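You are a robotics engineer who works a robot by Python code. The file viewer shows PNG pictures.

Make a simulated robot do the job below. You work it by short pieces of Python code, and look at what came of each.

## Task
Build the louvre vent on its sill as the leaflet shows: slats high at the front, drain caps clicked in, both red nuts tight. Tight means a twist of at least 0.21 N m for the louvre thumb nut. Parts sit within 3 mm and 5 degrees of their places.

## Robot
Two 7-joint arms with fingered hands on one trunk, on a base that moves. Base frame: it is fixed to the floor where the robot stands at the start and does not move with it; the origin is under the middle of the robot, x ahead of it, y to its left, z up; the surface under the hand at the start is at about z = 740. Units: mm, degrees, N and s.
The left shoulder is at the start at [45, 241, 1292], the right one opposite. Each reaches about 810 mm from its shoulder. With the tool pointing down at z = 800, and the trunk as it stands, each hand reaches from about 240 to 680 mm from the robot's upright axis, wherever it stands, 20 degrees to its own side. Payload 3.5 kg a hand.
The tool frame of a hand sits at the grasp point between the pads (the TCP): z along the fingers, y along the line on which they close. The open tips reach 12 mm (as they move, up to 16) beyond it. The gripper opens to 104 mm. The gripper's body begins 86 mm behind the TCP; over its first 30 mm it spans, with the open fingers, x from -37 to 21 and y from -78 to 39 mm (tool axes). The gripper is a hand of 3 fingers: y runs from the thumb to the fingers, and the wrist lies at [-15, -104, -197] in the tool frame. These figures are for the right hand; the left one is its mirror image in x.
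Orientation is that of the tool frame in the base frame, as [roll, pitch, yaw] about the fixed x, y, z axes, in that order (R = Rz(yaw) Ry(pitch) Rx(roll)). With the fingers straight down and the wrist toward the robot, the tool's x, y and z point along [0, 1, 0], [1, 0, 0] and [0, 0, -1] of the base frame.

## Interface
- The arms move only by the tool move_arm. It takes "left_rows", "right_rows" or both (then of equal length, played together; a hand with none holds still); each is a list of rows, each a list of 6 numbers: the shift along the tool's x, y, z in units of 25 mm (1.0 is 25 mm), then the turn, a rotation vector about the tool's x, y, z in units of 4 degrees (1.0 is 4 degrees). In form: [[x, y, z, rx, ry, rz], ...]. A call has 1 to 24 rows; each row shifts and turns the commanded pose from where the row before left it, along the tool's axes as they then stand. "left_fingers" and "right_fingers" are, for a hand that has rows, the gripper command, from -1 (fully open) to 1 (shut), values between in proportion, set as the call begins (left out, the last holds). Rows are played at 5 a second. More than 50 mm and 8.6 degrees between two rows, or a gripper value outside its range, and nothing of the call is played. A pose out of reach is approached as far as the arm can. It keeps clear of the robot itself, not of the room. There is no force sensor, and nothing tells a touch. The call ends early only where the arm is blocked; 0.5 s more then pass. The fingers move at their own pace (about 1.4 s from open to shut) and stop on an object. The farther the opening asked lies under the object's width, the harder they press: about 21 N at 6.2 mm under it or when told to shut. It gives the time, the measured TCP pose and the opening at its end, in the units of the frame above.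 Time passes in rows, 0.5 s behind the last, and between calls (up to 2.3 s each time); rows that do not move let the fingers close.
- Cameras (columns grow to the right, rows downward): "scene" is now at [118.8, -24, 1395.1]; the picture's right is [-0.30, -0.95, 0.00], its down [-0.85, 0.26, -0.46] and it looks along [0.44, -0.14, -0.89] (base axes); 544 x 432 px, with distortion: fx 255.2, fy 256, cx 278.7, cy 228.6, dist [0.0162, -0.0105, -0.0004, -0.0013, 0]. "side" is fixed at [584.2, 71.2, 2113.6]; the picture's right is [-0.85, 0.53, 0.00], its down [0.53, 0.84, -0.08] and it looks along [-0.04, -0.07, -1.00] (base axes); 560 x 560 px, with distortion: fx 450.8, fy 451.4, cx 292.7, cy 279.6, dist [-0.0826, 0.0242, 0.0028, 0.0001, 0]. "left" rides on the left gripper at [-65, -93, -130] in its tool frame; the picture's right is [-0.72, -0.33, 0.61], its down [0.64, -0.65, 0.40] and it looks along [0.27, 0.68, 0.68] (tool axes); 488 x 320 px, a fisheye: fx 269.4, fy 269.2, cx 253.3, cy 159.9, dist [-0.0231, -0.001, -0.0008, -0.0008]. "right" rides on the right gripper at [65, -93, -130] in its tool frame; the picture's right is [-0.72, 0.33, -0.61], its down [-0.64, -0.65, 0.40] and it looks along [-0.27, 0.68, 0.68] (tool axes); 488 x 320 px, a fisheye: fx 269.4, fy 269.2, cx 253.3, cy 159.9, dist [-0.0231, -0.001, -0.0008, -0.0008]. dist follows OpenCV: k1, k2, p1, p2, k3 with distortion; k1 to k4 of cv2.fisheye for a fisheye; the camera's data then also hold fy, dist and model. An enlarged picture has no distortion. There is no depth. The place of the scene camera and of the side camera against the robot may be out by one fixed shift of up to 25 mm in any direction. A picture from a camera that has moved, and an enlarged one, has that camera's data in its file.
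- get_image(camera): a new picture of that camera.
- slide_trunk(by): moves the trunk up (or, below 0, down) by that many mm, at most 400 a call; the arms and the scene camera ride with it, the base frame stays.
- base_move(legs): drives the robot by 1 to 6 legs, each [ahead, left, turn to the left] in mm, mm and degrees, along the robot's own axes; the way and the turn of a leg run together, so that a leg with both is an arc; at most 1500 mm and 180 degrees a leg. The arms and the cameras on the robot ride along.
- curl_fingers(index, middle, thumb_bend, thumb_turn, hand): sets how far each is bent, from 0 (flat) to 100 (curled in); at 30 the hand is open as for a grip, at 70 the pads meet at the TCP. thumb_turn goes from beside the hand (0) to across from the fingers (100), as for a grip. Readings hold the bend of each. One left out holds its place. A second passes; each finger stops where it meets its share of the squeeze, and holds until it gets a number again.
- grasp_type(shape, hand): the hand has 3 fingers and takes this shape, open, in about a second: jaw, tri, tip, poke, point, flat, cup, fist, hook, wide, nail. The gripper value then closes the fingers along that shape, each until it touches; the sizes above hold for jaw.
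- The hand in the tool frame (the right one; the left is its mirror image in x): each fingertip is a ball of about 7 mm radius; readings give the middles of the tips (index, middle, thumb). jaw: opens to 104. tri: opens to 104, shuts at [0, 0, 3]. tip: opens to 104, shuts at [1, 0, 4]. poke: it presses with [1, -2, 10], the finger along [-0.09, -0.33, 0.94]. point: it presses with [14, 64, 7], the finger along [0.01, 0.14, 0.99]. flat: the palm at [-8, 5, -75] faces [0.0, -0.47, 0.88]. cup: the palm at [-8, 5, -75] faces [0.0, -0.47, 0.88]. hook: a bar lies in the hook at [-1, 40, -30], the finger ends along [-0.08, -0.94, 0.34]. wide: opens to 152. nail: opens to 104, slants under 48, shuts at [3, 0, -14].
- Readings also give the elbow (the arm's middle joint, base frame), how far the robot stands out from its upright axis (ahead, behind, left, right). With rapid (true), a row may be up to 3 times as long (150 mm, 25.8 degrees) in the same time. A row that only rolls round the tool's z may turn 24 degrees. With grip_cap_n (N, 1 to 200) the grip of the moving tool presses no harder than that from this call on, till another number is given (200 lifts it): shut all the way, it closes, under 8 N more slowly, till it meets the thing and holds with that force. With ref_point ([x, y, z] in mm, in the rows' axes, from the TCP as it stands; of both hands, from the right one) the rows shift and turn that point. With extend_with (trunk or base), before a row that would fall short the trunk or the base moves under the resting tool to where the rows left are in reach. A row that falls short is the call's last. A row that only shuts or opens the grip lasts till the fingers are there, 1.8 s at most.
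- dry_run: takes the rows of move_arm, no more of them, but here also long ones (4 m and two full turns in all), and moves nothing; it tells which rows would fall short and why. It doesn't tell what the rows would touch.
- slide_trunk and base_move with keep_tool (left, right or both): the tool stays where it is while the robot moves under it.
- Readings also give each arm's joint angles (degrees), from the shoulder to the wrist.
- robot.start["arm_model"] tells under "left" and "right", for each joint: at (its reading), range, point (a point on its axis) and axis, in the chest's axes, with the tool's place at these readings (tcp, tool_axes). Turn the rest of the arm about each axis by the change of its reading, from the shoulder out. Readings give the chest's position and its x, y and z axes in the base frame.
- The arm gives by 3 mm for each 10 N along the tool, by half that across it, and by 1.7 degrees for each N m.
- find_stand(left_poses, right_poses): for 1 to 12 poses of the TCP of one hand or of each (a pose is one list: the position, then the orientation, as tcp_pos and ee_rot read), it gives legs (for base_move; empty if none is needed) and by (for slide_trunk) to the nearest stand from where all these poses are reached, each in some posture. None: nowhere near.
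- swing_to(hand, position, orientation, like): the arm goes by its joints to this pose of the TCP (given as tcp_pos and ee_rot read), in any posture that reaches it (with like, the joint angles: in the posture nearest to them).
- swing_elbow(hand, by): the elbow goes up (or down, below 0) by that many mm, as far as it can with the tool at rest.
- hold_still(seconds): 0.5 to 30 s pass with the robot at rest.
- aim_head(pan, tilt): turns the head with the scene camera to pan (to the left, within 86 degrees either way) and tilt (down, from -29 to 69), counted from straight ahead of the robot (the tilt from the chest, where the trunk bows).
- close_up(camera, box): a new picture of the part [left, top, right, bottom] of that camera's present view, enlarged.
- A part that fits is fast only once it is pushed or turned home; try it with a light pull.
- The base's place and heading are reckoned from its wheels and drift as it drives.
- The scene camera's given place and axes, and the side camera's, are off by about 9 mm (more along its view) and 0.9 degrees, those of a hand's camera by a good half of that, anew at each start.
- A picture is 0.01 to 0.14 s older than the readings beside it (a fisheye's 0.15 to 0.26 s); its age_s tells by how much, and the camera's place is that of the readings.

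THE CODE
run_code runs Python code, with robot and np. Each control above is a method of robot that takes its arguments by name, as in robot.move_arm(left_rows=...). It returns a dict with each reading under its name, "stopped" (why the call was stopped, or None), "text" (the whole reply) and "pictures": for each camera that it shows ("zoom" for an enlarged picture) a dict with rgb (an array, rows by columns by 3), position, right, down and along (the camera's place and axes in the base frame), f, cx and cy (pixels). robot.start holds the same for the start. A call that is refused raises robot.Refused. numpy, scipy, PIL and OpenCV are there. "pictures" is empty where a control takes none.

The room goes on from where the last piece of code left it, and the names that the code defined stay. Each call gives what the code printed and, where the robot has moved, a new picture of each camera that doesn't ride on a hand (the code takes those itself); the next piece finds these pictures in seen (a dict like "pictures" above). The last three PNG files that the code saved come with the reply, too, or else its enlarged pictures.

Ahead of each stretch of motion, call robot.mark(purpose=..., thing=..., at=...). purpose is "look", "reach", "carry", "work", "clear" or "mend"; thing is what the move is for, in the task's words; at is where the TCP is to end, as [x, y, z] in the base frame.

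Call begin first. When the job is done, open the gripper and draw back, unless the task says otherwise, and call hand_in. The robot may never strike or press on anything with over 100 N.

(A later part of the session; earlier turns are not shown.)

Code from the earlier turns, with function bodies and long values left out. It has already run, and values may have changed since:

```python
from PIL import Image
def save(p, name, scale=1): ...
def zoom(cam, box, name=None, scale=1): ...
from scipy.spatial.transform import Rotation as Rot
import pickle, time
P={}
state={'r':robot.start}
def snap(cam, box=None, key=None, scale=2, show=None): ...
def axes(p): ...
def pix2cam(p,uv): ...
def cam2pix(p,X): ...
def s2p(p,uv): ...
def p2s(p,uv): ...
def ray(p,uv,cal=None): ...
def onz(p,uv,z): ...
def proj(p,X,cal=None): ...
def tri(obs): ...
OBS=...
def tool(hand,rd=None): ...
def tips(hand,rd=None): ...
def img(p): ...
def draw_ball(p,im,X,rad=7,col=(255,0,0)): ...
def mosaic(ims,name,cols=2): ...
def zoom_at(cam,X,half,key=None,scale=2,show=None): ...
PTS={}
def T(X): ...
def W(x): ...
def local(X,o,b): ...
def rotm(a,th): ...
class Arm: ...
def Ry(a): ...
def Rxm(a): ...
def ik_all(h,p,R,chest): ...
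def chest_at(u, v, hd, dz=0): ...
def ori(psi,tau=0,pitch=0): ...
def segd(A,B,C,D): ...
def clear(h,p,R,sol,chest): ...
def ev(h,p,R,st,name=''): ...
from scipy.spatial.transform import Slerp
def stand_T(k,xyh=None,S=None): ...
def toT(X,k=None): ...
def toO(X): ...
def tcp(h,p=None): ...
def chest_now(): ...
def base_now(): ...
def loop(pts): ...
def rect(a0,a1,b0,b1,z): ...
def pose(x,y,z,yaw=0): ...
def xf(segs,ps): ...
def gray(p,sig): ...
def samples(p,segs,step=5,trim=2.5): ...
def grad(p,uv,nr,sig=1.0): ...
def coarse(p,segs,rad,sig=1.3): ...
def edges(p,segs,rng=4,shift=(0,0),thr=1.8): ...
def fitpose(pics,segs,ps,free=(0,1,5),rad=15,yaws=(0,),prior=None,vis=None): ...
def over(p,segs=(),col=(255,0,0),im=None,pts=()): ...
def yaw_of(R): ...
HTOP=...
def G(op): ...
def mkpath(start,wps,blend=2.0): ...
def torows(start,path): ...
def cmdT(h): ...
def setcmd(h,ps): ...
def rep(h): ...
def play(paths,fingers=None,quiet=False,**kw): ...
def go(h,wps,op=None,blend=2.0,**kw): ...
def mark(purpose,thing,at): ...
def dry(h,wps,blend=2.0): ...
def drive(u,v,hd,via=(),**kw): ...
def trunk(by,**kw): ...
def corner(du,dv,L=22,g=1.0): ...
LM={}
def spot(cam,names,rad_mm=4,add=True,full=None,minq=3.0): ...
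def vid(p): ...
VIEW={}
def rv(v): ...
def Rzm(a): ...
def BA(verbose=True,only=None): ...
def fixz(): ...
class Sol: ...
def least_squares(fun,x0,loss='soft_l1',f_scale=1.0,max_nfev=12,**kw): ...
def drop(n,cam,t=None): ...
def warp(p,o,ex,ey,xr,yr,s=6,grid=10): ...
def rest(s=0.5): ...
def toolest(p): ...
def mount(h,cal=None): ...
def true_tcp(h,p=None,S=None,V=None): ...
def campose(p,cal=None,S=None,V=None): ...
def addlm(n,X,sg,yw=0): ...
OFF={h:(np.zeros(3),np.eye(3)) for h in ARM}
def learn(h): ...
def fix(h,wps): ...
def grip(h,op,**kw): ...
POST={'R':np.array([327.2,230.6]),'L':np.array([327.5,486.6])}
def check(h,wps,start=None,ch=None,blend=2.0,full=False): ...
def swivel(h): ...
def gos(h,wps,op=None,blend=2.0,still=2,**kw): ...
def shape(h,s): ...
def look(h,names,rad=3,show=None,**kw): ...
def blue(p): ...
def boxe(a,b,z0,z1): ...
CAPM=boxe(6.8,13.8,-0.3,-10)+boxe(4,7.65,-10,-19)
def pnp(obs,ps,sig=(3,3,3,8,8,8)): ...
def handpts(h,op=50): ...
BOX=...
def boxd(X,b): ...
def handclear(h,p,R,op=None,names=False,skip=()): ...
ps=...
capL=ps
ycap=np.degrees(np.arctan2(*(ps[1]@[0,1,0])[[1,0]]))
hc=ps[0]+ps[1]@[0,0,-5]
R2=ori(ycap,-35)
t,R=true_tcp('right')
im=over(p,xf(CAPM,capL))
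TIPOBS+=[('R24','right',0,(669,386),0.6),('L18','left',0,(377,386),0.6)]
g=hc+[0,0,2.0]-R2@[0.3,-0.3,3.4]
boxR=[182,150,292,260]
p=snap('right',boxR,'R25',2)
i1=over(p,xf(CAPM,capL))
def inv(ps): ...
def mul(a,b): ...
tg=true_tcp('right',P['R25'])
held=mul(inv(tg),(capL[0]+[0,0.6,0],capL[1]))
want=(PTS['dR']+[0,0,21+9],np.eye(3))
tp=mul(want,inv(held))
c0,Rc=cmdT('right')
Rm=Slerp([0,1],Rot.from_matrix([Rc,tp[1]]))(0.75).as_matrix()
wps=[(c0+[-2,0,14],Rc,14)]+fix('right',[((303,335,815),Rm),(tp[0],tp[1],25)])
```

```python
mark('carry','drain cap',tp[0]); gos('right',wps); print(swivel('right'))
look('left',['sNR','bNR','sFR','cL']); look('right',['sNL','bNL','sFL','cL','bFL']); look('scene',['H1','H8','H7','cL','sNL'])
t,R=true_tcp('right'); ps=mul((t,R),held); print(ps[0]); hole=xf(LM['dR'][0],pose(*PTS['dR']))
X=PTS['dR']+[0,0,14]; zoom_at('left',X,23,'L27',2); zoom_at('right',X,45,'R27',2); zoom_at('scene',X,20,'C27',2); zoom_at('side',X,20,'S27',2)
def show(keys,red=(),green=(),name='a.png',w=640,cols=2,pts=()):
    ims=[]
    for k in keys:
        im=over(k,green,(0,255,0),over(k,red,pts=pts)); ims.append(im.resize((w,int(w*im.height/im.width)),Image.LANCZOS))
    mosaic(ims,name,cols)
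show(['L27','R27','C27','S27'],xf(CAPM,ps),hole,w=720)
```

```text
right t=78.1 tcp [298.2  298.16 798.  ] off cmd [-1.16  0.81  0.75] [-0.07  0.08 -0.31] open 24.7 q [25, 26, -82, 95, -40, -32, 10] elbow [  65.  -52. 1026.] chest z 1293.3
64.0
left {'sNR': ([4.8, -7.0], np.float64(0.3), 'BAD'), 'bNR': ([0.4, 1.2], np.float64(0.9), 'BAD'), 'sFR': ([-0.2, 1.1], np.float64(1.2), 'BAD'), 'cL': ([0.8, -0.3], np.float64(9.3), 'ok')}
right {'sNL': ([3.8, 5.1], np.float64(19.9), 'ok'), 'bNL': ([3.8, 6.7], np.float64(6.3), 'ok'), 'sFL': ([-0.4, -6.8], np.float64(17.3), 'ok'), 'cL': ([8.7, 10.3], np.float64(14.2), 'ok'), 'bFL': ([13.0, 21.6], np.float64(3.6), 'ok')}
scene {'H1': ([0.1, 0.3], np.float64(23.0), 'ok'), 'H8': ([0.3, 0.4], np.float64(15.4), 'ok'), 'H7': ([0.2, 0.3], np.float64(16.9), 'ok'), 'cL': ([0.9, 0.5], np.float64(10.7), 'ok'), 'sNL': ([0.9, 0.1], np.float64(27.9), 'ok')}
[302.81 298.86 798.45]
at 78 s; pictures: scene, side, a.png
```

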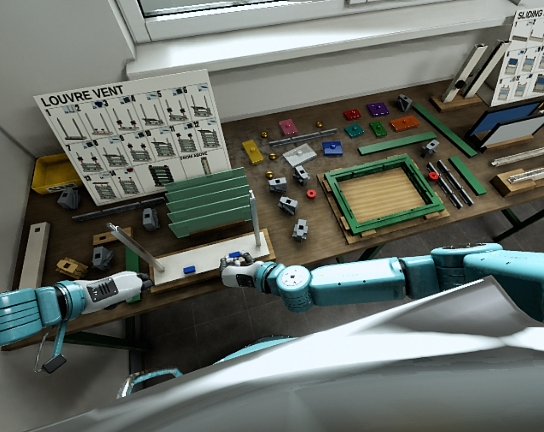

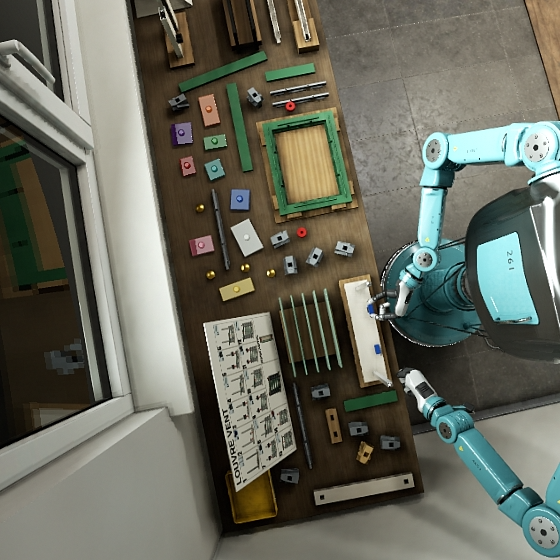

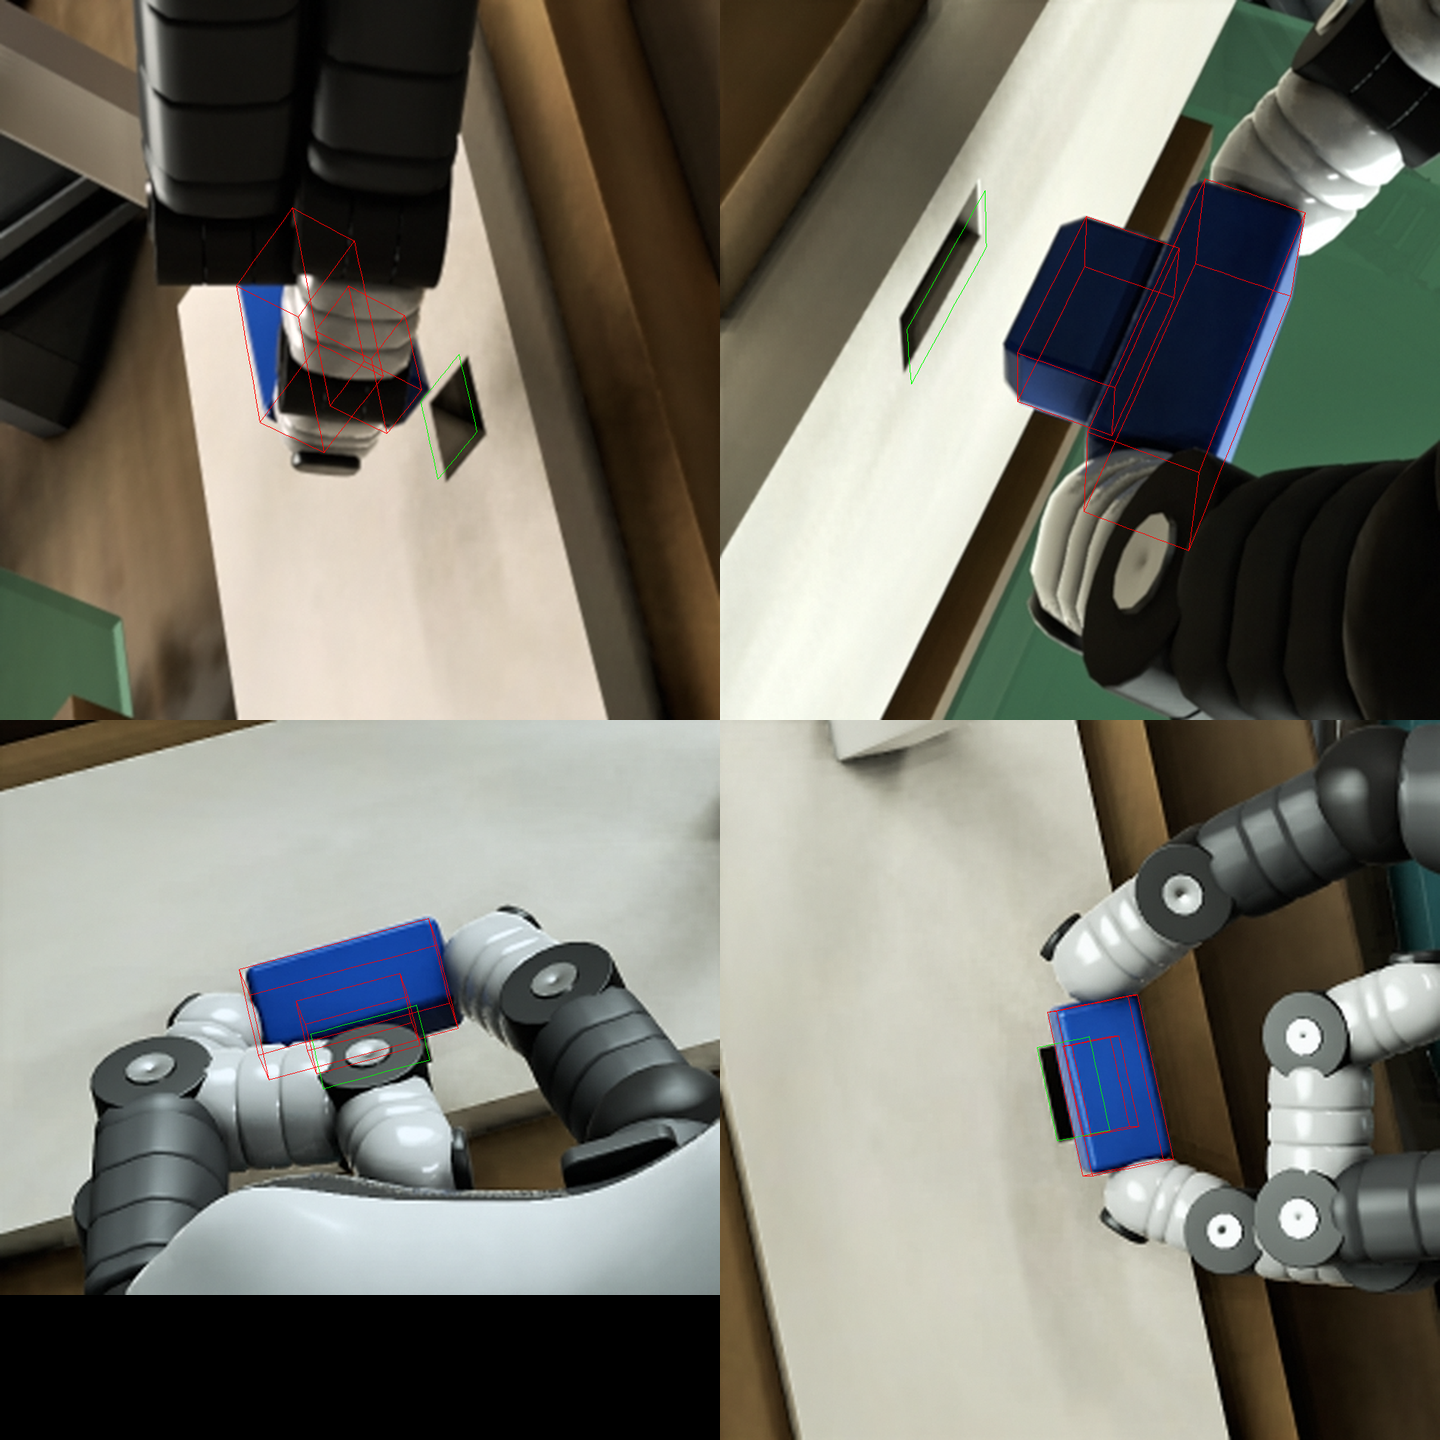

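```python
for n in OBS: drop(n,'right')
VIEW.pop(('right',state['r']['time_s']),None); OBS['cL']={}
for k in ('R27','L27','S27'):
    q,e,c=fitpose([k],LM['dR'][0],pose(*PTS['dR']),free=(0,1),rad=14) if k!='S27' else (pose(*PTS['dR']),0,0); print(k,q[0]-PTS['dR'],e)
    if k!='S27': OBS['dR'][k]=tuple(proj(k,q[0]))
BA(only=[('right',78.1),('left',78.1)]); t,R=true_tcp('right'); ps=mul((t,R),held); print(ps[0])
q,e,c=fitpose(['S27','C27'],rect(-6.7,6.7,-13.7,13.7,-0.3),ps,free=(0,1,2,5),rad=6,prior=(2,2,1,3)); print(q[0],yaw_of(q[1]),e,c)
show(['L27','R27','C27','S27'],xf(CAPM,q),hole,w=600)
```

```text
R27 [3.18 1.67 0.  ] 0.04785505818541312
L27 [-1.42  1.96  0.  ] 0.07455248774790613
S27 [0. 0. 0.] 0
('right', 78.1) [-0.17  0.08 -0.6   0.    0.01  0.  ]
('left', 78.1) [-0.08 -0.13  0.23 -0.06  0.02 -0.02]
rms 0.25 []
[303.49 298.55 799.69]
[303.21 298.11 798.16] 0.6446349512710137 0.11798212236468328 125
at 78 s; pictures: a.png
```

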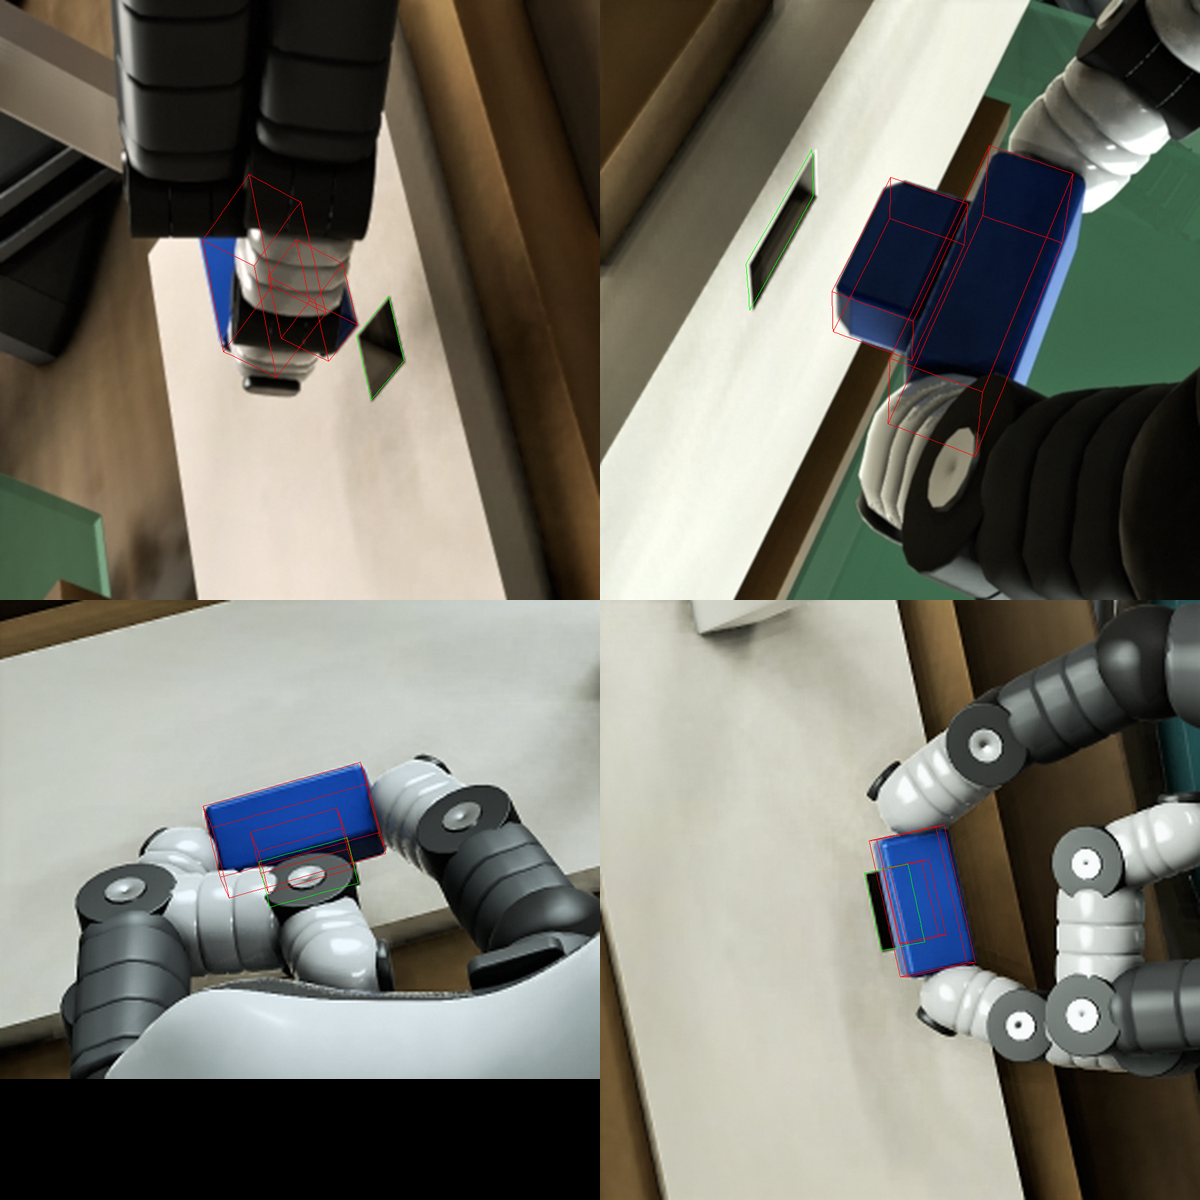

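```python
c0,Rc=cmdT('right'); d=np.array([1.8,0.3,0]); mark('work','drain cap',c0+d-[0,0,18])
gos('right',[(c0+d+[0,0,-6],Rc,5),(c0+d+[0,0,-18],Rc,3)],blend=1,still=1)
t,R=true_tcp('right'); X=PTS['dR']+[0,0,8]; zoom_at('left',X,23,'L28',2); zoom_at('right',X,45,'R28',2); zoom_at('scene',X,20,'C28',2); zoom_at('side',X,20,'S28',2)
seatR=pose(*(PTS['dR']+[0,0,10]))
show(['L28','R28','C28','S28'],xf(boxe(6.8,13.8,-0.3,-10),seatR),w=560)
```

```text
right t=79.8 tcp [299.44 297.76 778.8 ] off cmd [-1.09  0.36 -0.45] [ 0.05  0.08 -0.25] open 24.7 q [23, 24, -80, 90, -44, -28, 13] elbow [  59.  -43. 1024.] chest z 1293.3
at 80 s; pictures: scene, side, a.png
```

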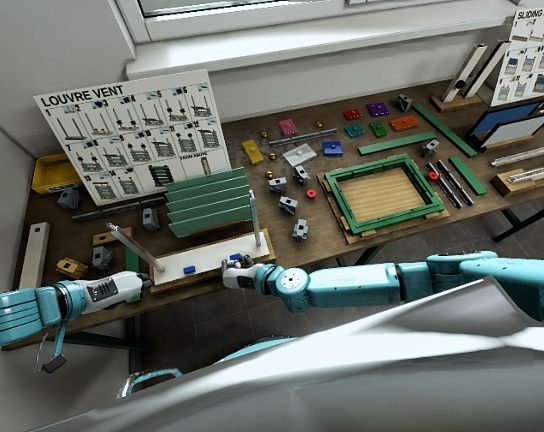

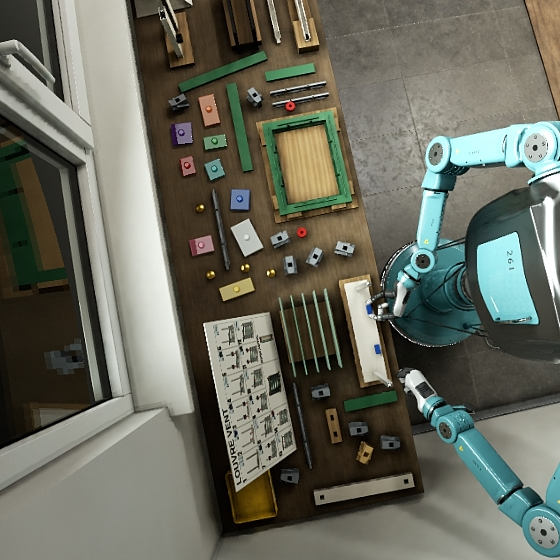

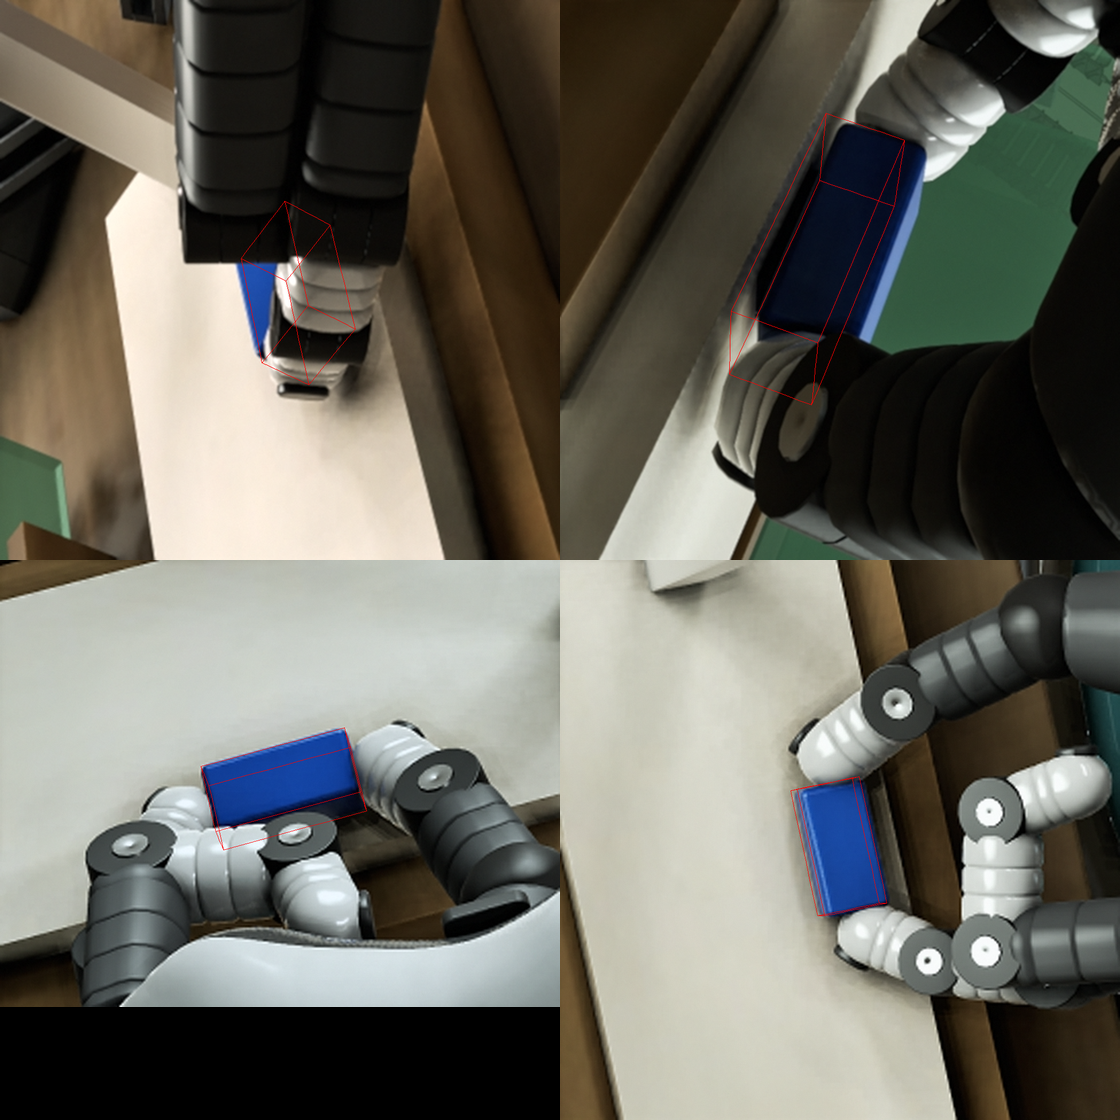

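```python
grip('right',42,quiet=True); state['op']=42
c0,Rc=cmdT('right'); OFF['right']=(np.array([0.9,-0.5,-0.2]),np.eye(3)); up=np.array([303.0,301.0,803])
wps=[(c0+[-6,0,22],Rc,16)]+fix('right',[((298,312,818),ori(30,15)),(up,ori(0))]); check('right',wps)
mark('work','drain cap',up-[0,0,12]); go('right',wps,quiet=True)
shape('right','jaw'); grip('right',0,grip_cap_n=200,quiet=True); rest()
look('right',['sNL','bNL','sFL','sNR']); learn('right'); print(state['r']['right_fingertips'])
snap('right',boxR,'R29',2); show(['R29'],xf(boxe(6.8,13.8,-0.3,-10),seatR),cols=1)
```

```text
right 17 rows; L 423.0 449.0 margin 35.0 arm clear (worst swivel) -45.0 hand clear 24.0 swivel ok 16.0 132.0
right jaw None 96.4 [[6.7, 56.1, 4.1], [-11.2, 55.7, 4.3], [-0.1, -59.0, 1.9]] [32.0, 32.0, 35.0, 98.0]
right {'sNL': ([0.0, 0.1], np.float64(23.2), 'ok'), 'sFL': ([-0.4, -1.0], np.float64(0.3), 'BAD'), 'sNR': ([0.0, -0.6], np.float64(20.1), 'ok')}
right true-cmd [-0.93  1.1   0.73] [-0.04 -0.23 -0.02]
[[4.9, 2.2, 4.6], [-11.8, 0.1, 2.7], [-1.1, -4.4, 1.7]]
at 91 s; pictures: scene, side, a.png
```

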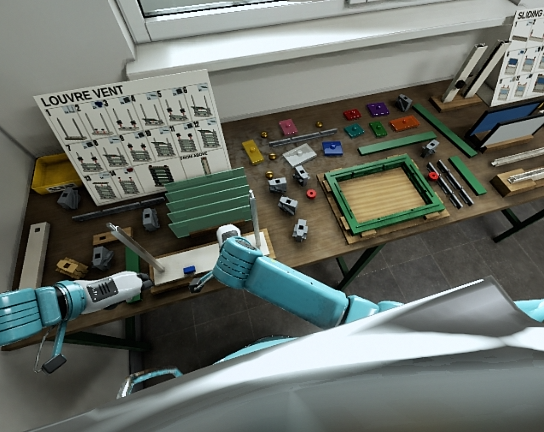

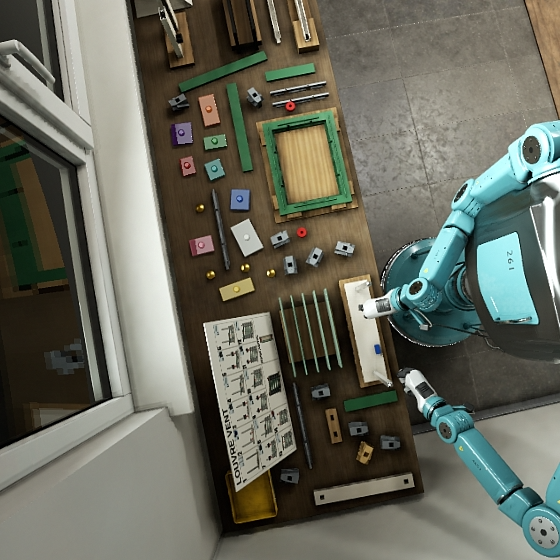

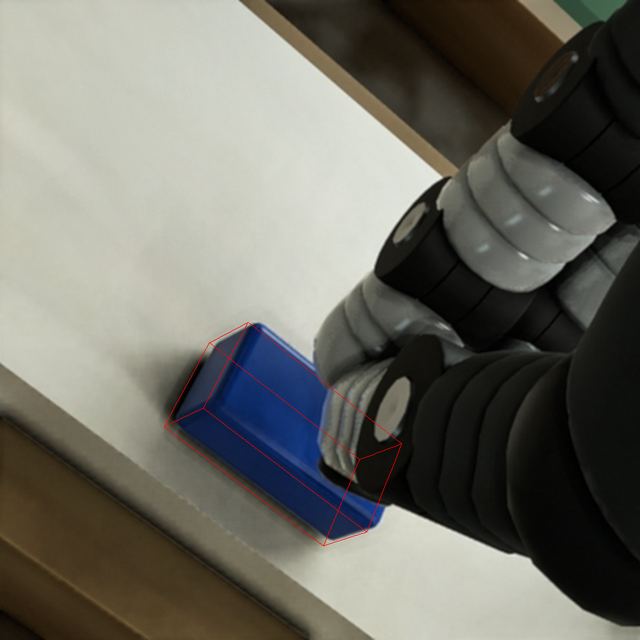

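```python
up=np.array([305.3,301.2,801]); mark('work','drain cap',up-[0,0,10])
gos('right',fix('right',[(up-[0,0,6],ori(0),6),(up-[0,0,18],ori(0),3)]),blend=1,still=1); print(state['r']['right_fingertips'])
look('right',['sNL','sNR']); print(true_tcp('right')[0]); snap('right',boxR,'R30',2)
go('right',fix('right',[((305.3,300.6,797),ori(0),10)]),blend=1,quiet=True)
grip('right',24,quiet=True)
go('right',fix('right',[((305.3,300.4,781.8),ori(0),8)]),blend=1,quiet=True)
grip('right',0,grip_cap_n=2.5)
gos('right',fix('right',[((305.3,300.4,785.5),ori(0),2)]),blend=1,still=0)
look('right',['sNL','sNR']); print(true_tcp('right')[0]); snap('right',boxR,'R31',2)
grip('right',26,quiet=True)
show(['R30','R31'],xf(boxe(6.8,13.8,-0.3,-10),seatR))
```

```text
right t=92.6 tcp [306.39 301.73 792.9 ] off cmd [ 0.16  1.64 10.63] [ 0.26 -0.13  0.02] open 0.1 q [10, -1, -47, 90, -24, -70, 52] elbow [ 11.  80. 994.] chest z 1294.3
[[5.3, 2.5, 3.1], [-11.8, 0.1, 2.7], [-2.6, -4.2, 1.9]]
right {'sNL': ([-0.1, 1.0], np.float64(22.8), 'ok'), 'sNR': ([-0.1, 0.0], np.float64(19.3), 'ok')}
[305.81 302.09 792.13]
right t=96.5 tcp [305.32 299.73 782.9 ] off cmd [-0.91  0.44  1.83] [-0.04  0.17 -0.08] open 10.9 q [10, -1, -48, 88, -24, -69, 53] elbow [ 13.  75. 995.] chest z 1293.7
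right t=97.4 tcp [304.51 299.33 784.  ] off cmd [-1.72  0.03 -0.77] [-0.14  0.17  0.02] open 10.8 q [10, -1, -48, 88, -24, -69, 53] elbow [ 10.  77. 997.] chest z 1293.6
right {'sNL': ([0.1, 0.7], np.float64(20.3), 'ok'), 'sNR': ([0.5, -1.9], np.float64(19.7), 'ok')}
[304.98 300.16 783.45]
at 99 s; pictures: scene, side, a.png
```

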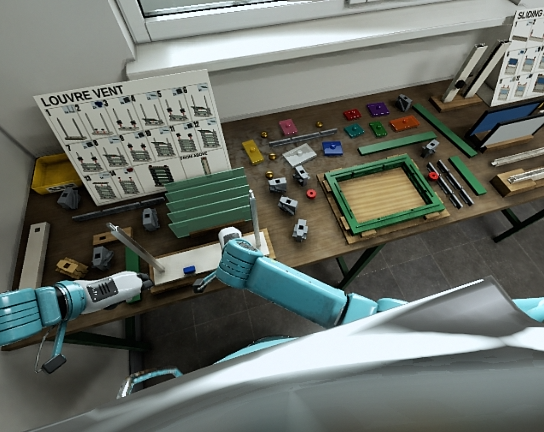

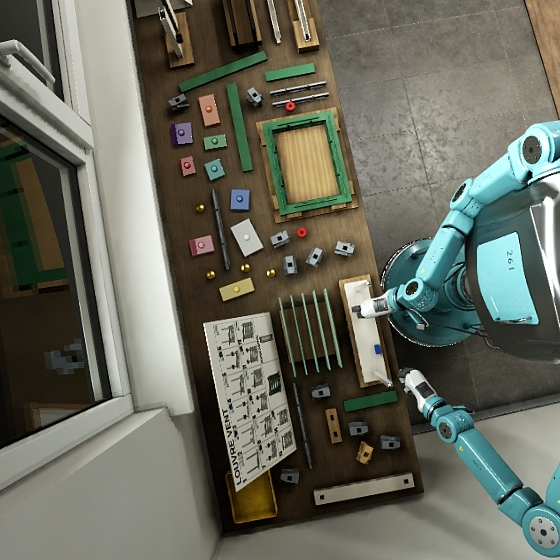

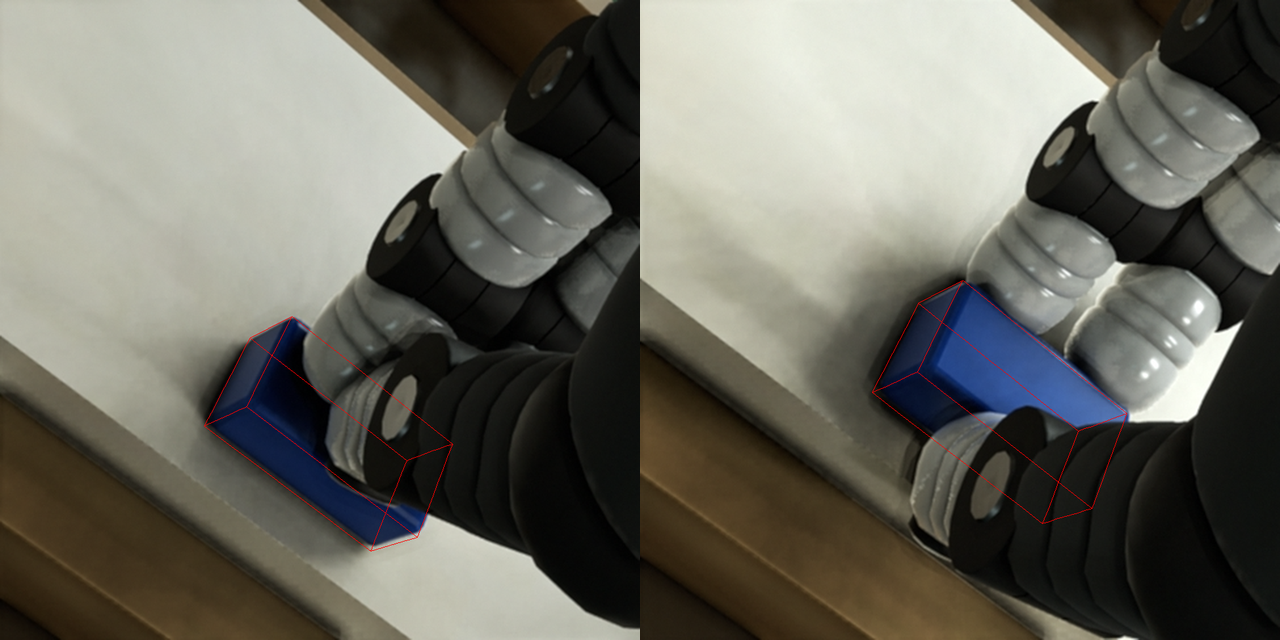

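```python
for n in('dR','dL','cL'): LM.pop(n,None)
t0=time.time(); BA(); fixz(); print(time.time()-t0)
def plane(k,a,b):
    c,d=ray(k,[a,b]); n=np.cross(d[0],d[1]); n/=np.linalg.norm(n); return n,n@c
pl=[plane('L0',(0,113),(195,233)),plane('C0',(0,122),(110,250)),plane('L1',(10,25),(275,195)),plane('S0',(445,1070),(424,1119))]
A=np.array([p[0][:2] for p in pl]); b=np.array([p[1]-p[0][2]*950 for p in pl]); print(A,[p[0][2] for p in pl],np.linalg.lstsq(A,b,rcond=None)[0],np.linalg.solve(A[[0,3]],b[[0,3]]))
print({k:np.round(PTS[k],1).tolist() for k in PTS if k[0] in 'Hdr'})
zoom_at('side',(328,487,1000),20,'Sp1',2); zoom_at('scene',(328,487,1000),23,'Cp1',2);  zoom_at('side',(328,230,1000),20,'Sp2',2); zoom_at('scene',(328,230,1000),23,'Cp2',2)
def circ(r,z,n=16): return loop([(r*np.cos(a),r*np.sin(a),z) for a in np.linspace(0,2*np.pi,n,endpoint=False)])
POSTM=circ(3.6,0)+rect(-6,6,-6,6,-21)+[(np.array([6.*a,6.*b,-21]),np.array([6.*a,6.*b,-120])) for a in(-1,1) for b in(-1,1)]
show(['Sp1','Cp1','Sp2','Cp2'],xf(POSTM,pose(*POST['L'],1012))+xf(POSTM,pose(*POST['R'],1012)),w=600)
```

```text
{'left': [5.01, -0.01, -5.99, 0.22, 0.06, 0.17], 'right': [-1.1, -3.59, 0.49, 0.15, -0.1, 0.08], 'scene': [2.97, -0.3, -2.83, 0.77, 0.41, -0.65], 'side': [0.06, 3.53, -1.15, -0.16, -0.42, -0.35], 'shift': [-0.03, 1.51, 11.21]}
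stand 1 [1.29 3.28 0.17]
('left', 78.1) [-0.22 -0.12  0.17 -0.05  0.02 -0.05]
('left', 6.0) [-0.26 -0.08  0.11 -0.03  0.08  0.05]
('right', 70.1) [-0.16  0.51  0.03  0.03 -0.06  0.01]
('left', 53.8) [ 0.35  0.91 -0.31  0.01 -0.02 -0.02]
('left', 55.3) [ 0.31  0.1  -0.07 -0.01 -0.02 -0.05]
('left', 8.6) [-0.08 -0.3  -0.11 -0.01  0.    0.04]
('left', 19.4) [-0.62  0.1   0.45 -0.04  0.04 -0.06]
('left', 24.8) [ 0.27 -0.16  0.79 -0.03  0.03 -0.07]
rms 0.34 [('gf', ('side', 0), 1.2), ('bFR', ('side', 0), 1.5), ('bFL', ('side', 0), 1.3), ('left0', ('left', 0.0), 1.4), ('right1', ('right', 0.0), 1.2)]
6.876192331314087
[[-0.78  0.62]
 [-0.75  0.66]
 [-0.69  0.72]
 [ 0.82 -0.57]] [np.float64(0.0024221002647024296), np.float64(0.025459201668166506), np.float64(-0.003896033430750044), np.float64(-0.04004899551859264)] [903.85 912.22] [926.48 938.4 ]
{'H1': [337.5, 103.6, 781.7], 'H2': [430.2, 110.9, 781.7], 'H3': [510.1, 120.0, 781.7], 'H4': [524.7, 35.4, 781.7], 'dR': [304.9, 298.6, 769.4], 'H6': [754.5, -465.7, 781.7], 'dL': [305.1, 418.6, 769.4], 'H8': [408.5, 638.6, 781.7], 'H9': [324.2, 698.8, 781.7], 'H10': [635.7, 733.6, 781.7], 'H5': [512.0, -429.7, 781.7], 'rN': [298.7, 823.0, 755.7], 'rF': [554.5, 817.1, 755.7], 'Ht': [402.3, 711.7, 781.7], 'H7': [496.1, 510.0, 781.7]}
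at 99 s; pictures: a.png
```

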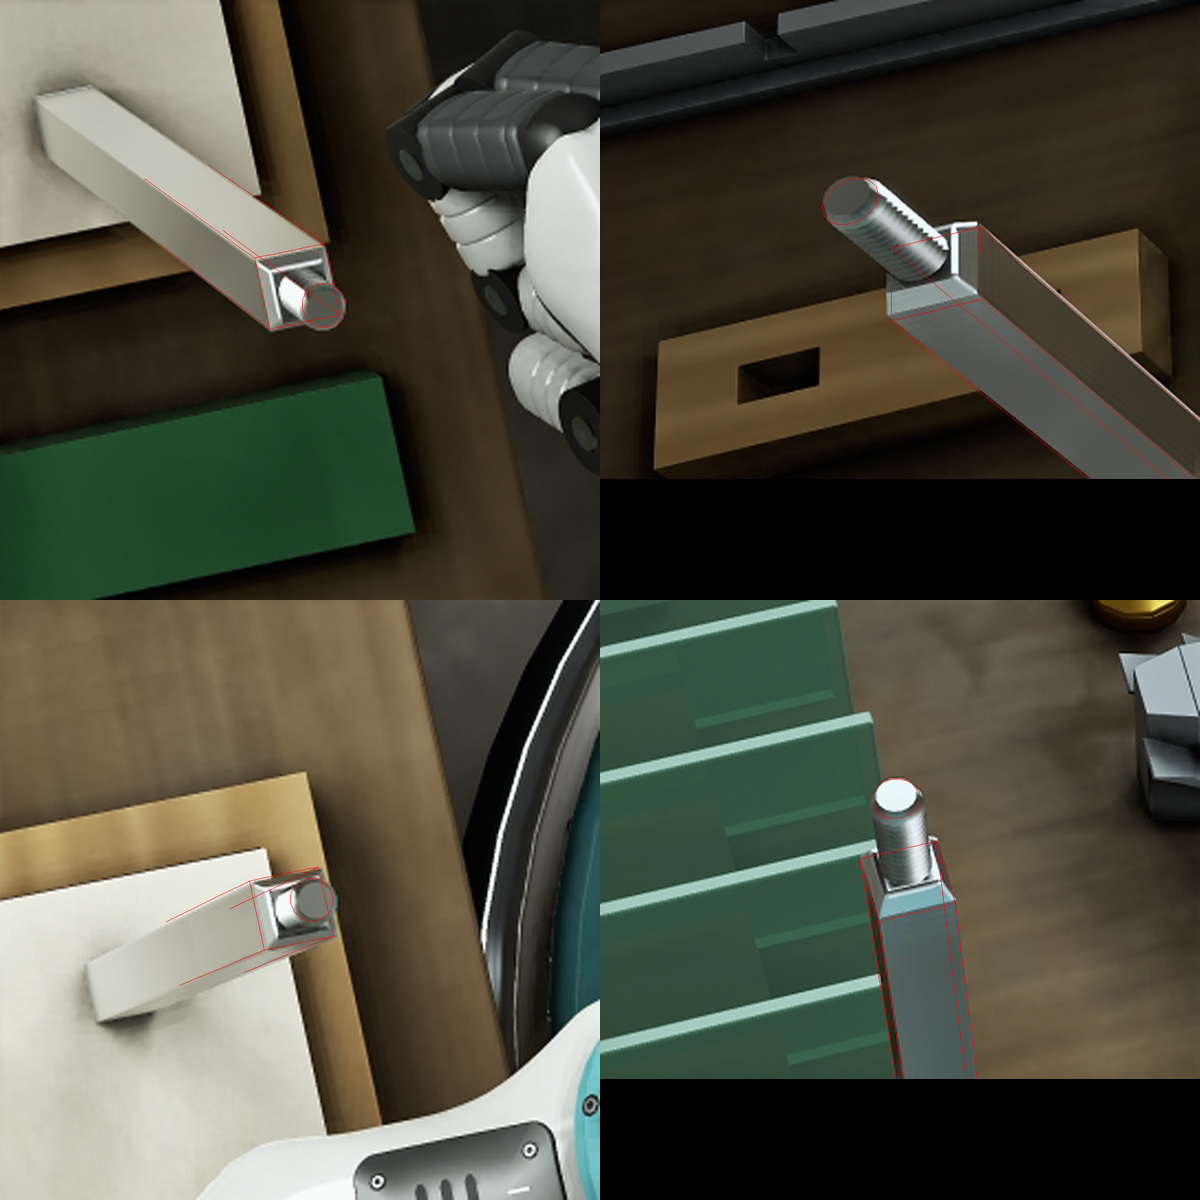

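```python
PEDGE=[(np.array([6.*a,6.*b,-24]),np.array([6.*a,6.*b,-130])) for a in(-1,1) for b in(-1,1)]
def postvis(p,ps):
    c=campose(p)[0]-ps[0]; ang=[np.arctan2(*(np.r_[c[0]*a[1]-c[1]*a[0],(c[:2]-a[:2])@c[:2]])) for a,b in PEDGE]
    return [PEDGE[int(np.argmin(ang))],PEDGE[int(np.argmax(ang))]]
for k,pk in (('L',['Sp1','Cp1']),('R',['Sp2','Cp2'])):
    ps,e,c=fitpose(pk,None,pose(*POST[k],1012),free=(0,1),rad=0,vis=lambda p,ps:postvis(p,ps)+(rect(-6,6,-6,6,-21) if p['cam']=='side' else [])); print(k,ps[0],e,c); POST[k]=ps[0][:2]
BOX['wall']=((-900,893,0),(1200,990,2500))
ONT={n:(PTS[n][:2].copy(),LM[n][1]) for n in LM if n[0]=='H'}       # holders on the table
ZH=781.7; D=11.5; STK={'L':0,'R':0}
def handclear(h,p,R,op=None,names=False,skip=()):
    a=handpts(h,state.get('op',40) if op is None else op); X=np.array(p)+a[:,:3]@R.T; d={}; skip=set(skip)|set(state.get('skip',()))
    for k in POST: d['post'+k]=(boxd(X,((POST[k][0]-6,POST[k][1]-6,769),(POST[k][0]+6,POST[k][1]+6,1012)))-a[:,3]).min()
    far=a[:,2]<-25
    for k in BOX: d[k]=(boxd(X[far],BOX[k])-a[far,3]).min()
    for k,(xy,b) in ONT.items():
        Y=(X-[*xy,0])@Rzm(b); d[k]=(np.minimum(boxd(Y,((-26,-11,739),(26,11,ZH))),boxd(Y,((-26,-19,739),(26,19,ZH-8))))-a[:,3]).min()
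    k=min((k for k in d if k not in skip),key=d.get); return {k:round(v) for k,v in d.items() if v<30 and k not in skip} if names else d[k]
def hgrasp(n,flip,tau):
    b=LM[n][1]; return np.r_[PTS[n][:2],ZH-D],ori(b+(180 if flip else 0),tau)
gL=hgrasp('H8',0,35); gR=hgrasp('H1',0,-35); print(handclear('left',*gL,68,True),handclear('right',*gR,68,True))
b=base_now(); A=np.array([-65.,255,0]); sh=np.r_[b[:2]-A[:2],0]; print(b,sh); state['op']=68
wL=[((255,590,850),ori(-45,5)),(gL[0]+sh+[-40,0,70],ori(-10,30)),(gL[0]+sh+[0,0,52],gL[1])]
c0=cmdT('right')[0]; wR=[(c0+[0,0,25],ori(0),16),((243,290,835),ori(-5,-15)),((243,185,840),ori(-20,-30)),(gR[0]+sh+[0,0,52],gR[1])]
check('left',wL); check('right',wR)
for nm,h,p,R in (('H8','left',*gL),('H1','right',*gR),('Ltop','left',(327,515,1055),ori(0,35)),('Rtop','right',(327,202,1055),ori(0,-35))): print(ev(h,p,R,(*A,0),nm))
```

```text
L [ 327.88  486.51 1012.  ] 0.0804654729547837 150
R [ 325.78  230.69 1012.  ] 0.13140713003477825 131
{'H8': 6, 'H9': 21, 'Ht': 24} {'H1': 6, 'H2': 16}
[-84.67 292.13  -0.08] [-19.67  37.13   0.  ]
left 13 rows; L 364.0 530.0 margin 30.0 arm clear (worst swivel) 1.0 hand clear 23.0 swivel ok -8.0 84.0
right 10 rows; L 336.0 453.0 margin 23.0 arm clear (worst swivel) -39.0 hand clear 13.0 swivel ok 12.0 116.0
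H8             L=563 hc=6 |a sw -136..144 best sw-20 m39 c67 q[29, 17, 41, 41, 48, -71, -50] |b sw -136..144 best sw-8 m39 c67 q[26, 20, 30, 41, -122, 68, 133]
H1             L=422 hc=6 |a sw -24..108 best sw36 m45 c129 q[-5, 24, -32, 99, -18, -36, 94] |b sw 40..124 best sw76 m10 c143 q[23, 42, -76, 99, 154, 48, -42]
Ltop           L=294 hc=48 |a sw -156..88 best sw4 m13 c174 q[9, 18, 25, 131, 56, -100, 21] |b sw -156..88 best sw4 m13 c174 q[9, 18, 25, 131, -124, 100, -159]
Rtop           L=263 hc=47 |a sw -12..136 best sw-8 m6 c11 q[9, -13, -9, 138, 12, -101, 24] |b sw 12..116 best sw20 m6 c128 q[15, 11, -21, 138, -157, 93, -130]
at 99 s; pictures: none, as the robot has not moved
```

```python
POST['R']=np.array([326.4,230.7]); POST['L']=np.array([327.5,486.5])
def both(wL,wR,opL=None,opR=None,still=0,blend=2.0,**kw):
    paths={}; f={}
    for h,w,op in (('left',wL,opL),('right',wR,opR)):
        if w is None: continue
        paths[h]=mkpath(cmdT(h),w,blend) if len(w) else [cmdT(h)]
        if op is not None: f[h]=G(op)
    n=max(len(p) for p in paths.values())+still
    return play({h:p+[p[-1]]*(n-len(p)) for h,p in paths.items()},f,**kw)
def register(names=None,rad=10,show_=None):
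    names=names or ['Ht','rN','sgNL','H4','H3','H7','H10','H2','sNL']
    names=[n for n in names if n in LM]; v=[('scene',state['r']['time_s'])]
    o,ims=spot('scene',names[:3],rad_mm=rad,minq=8)
    BA(False,only=v); o2,i2=spot('scene',names[3:],rad_mm=3,minq=8); BA(only=v); print('base',base_now())
    if show_: mosaic(ims+i2,show_,8)
mark('reach','slat holders',gL[0]+[0,0,52])
shape('left','jaw')
both(wL,wR,68,68)
drive(*A); rest()
register(['H4','H7','rN','Ht','H3','H10','H2','sNL','sgNL'],show_='c.png')
for h,n in (('left','H8'),('right','H1')):
    t,R=true_tcp(h); print(h,t); p=zoom_at(h,PTS[n]-[0,0,12],60,h+'H',2)
    over(p,xf(HTOP,pose(*PTS[n],LM[n][1]))).save('a.png' if h=='left' else 'b.png')
```

```text
left jaw None 92.7 [[-5.3, 57.6, 3.0], [12.0, 52.0, 4.0], [0.4, -58.3, 1.6]] [31.0, 36.0, 34.0, 98.0]
left t=102.9 tcp [387.27 677.09 822.7 ] off cmd [-1.54  1.37  0.5 ] [-0.1   0.    0.19] open 68.2 q [68, 57, -124, 60, 30, 31, 97] elbow [ 122.  772. 1199.] chest z 1294.0
right t=102.9 tcp [317.24 140.64 822.  ] off cmd [-0.63 -0.1  -0.2 ] [ 0.12  0.22 -0.11] open 69.7 q [-10, 22, -25, 110, -10, -44, 81] elbow [ -81.  -52. 1011.] chest z 1294.0
legs [[19.7, -37.1, 0.1]] stopped None base [-62.75 257.61   0.12] stand 2
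scene {'H4': ([-0.3, 0.2], np.float64(29.5), 'ok'), 'H7': ([-0.1, 0.0], np.float64(15.4), 'ok')}
scene {'Ht': ([-0.8, -0.8], np.float64(1.0), 'BAD'), 'H3': ([-0.1, -0.1], np.float64(26.0), 'ok'), 'H10': ([0.1, 0.3], np.float64(6.0), 'BAD'), 'H2': ([0.0, -0.1], np.float64(27.4), 'ok'), 'sNL': ([0.3, 0.1], np.float64(27.5), 'ok'), 'sgNL': ([0.5, 0.1], np.float64(18.5), 'ok')}
stand 2 [0.88 2.89 0.21]
('scene', 104.6) [ 0.    0.    0.04 -0.01 -0.03  0.  ]
rms 0.19 []
base [-63.03 256.85   0.17]
left [406.32 641.13 823.6 ]
right [336.42 103.76 821.8 ]
at 105 s; pictures: scene, side, c.png, a.png, b.png
```

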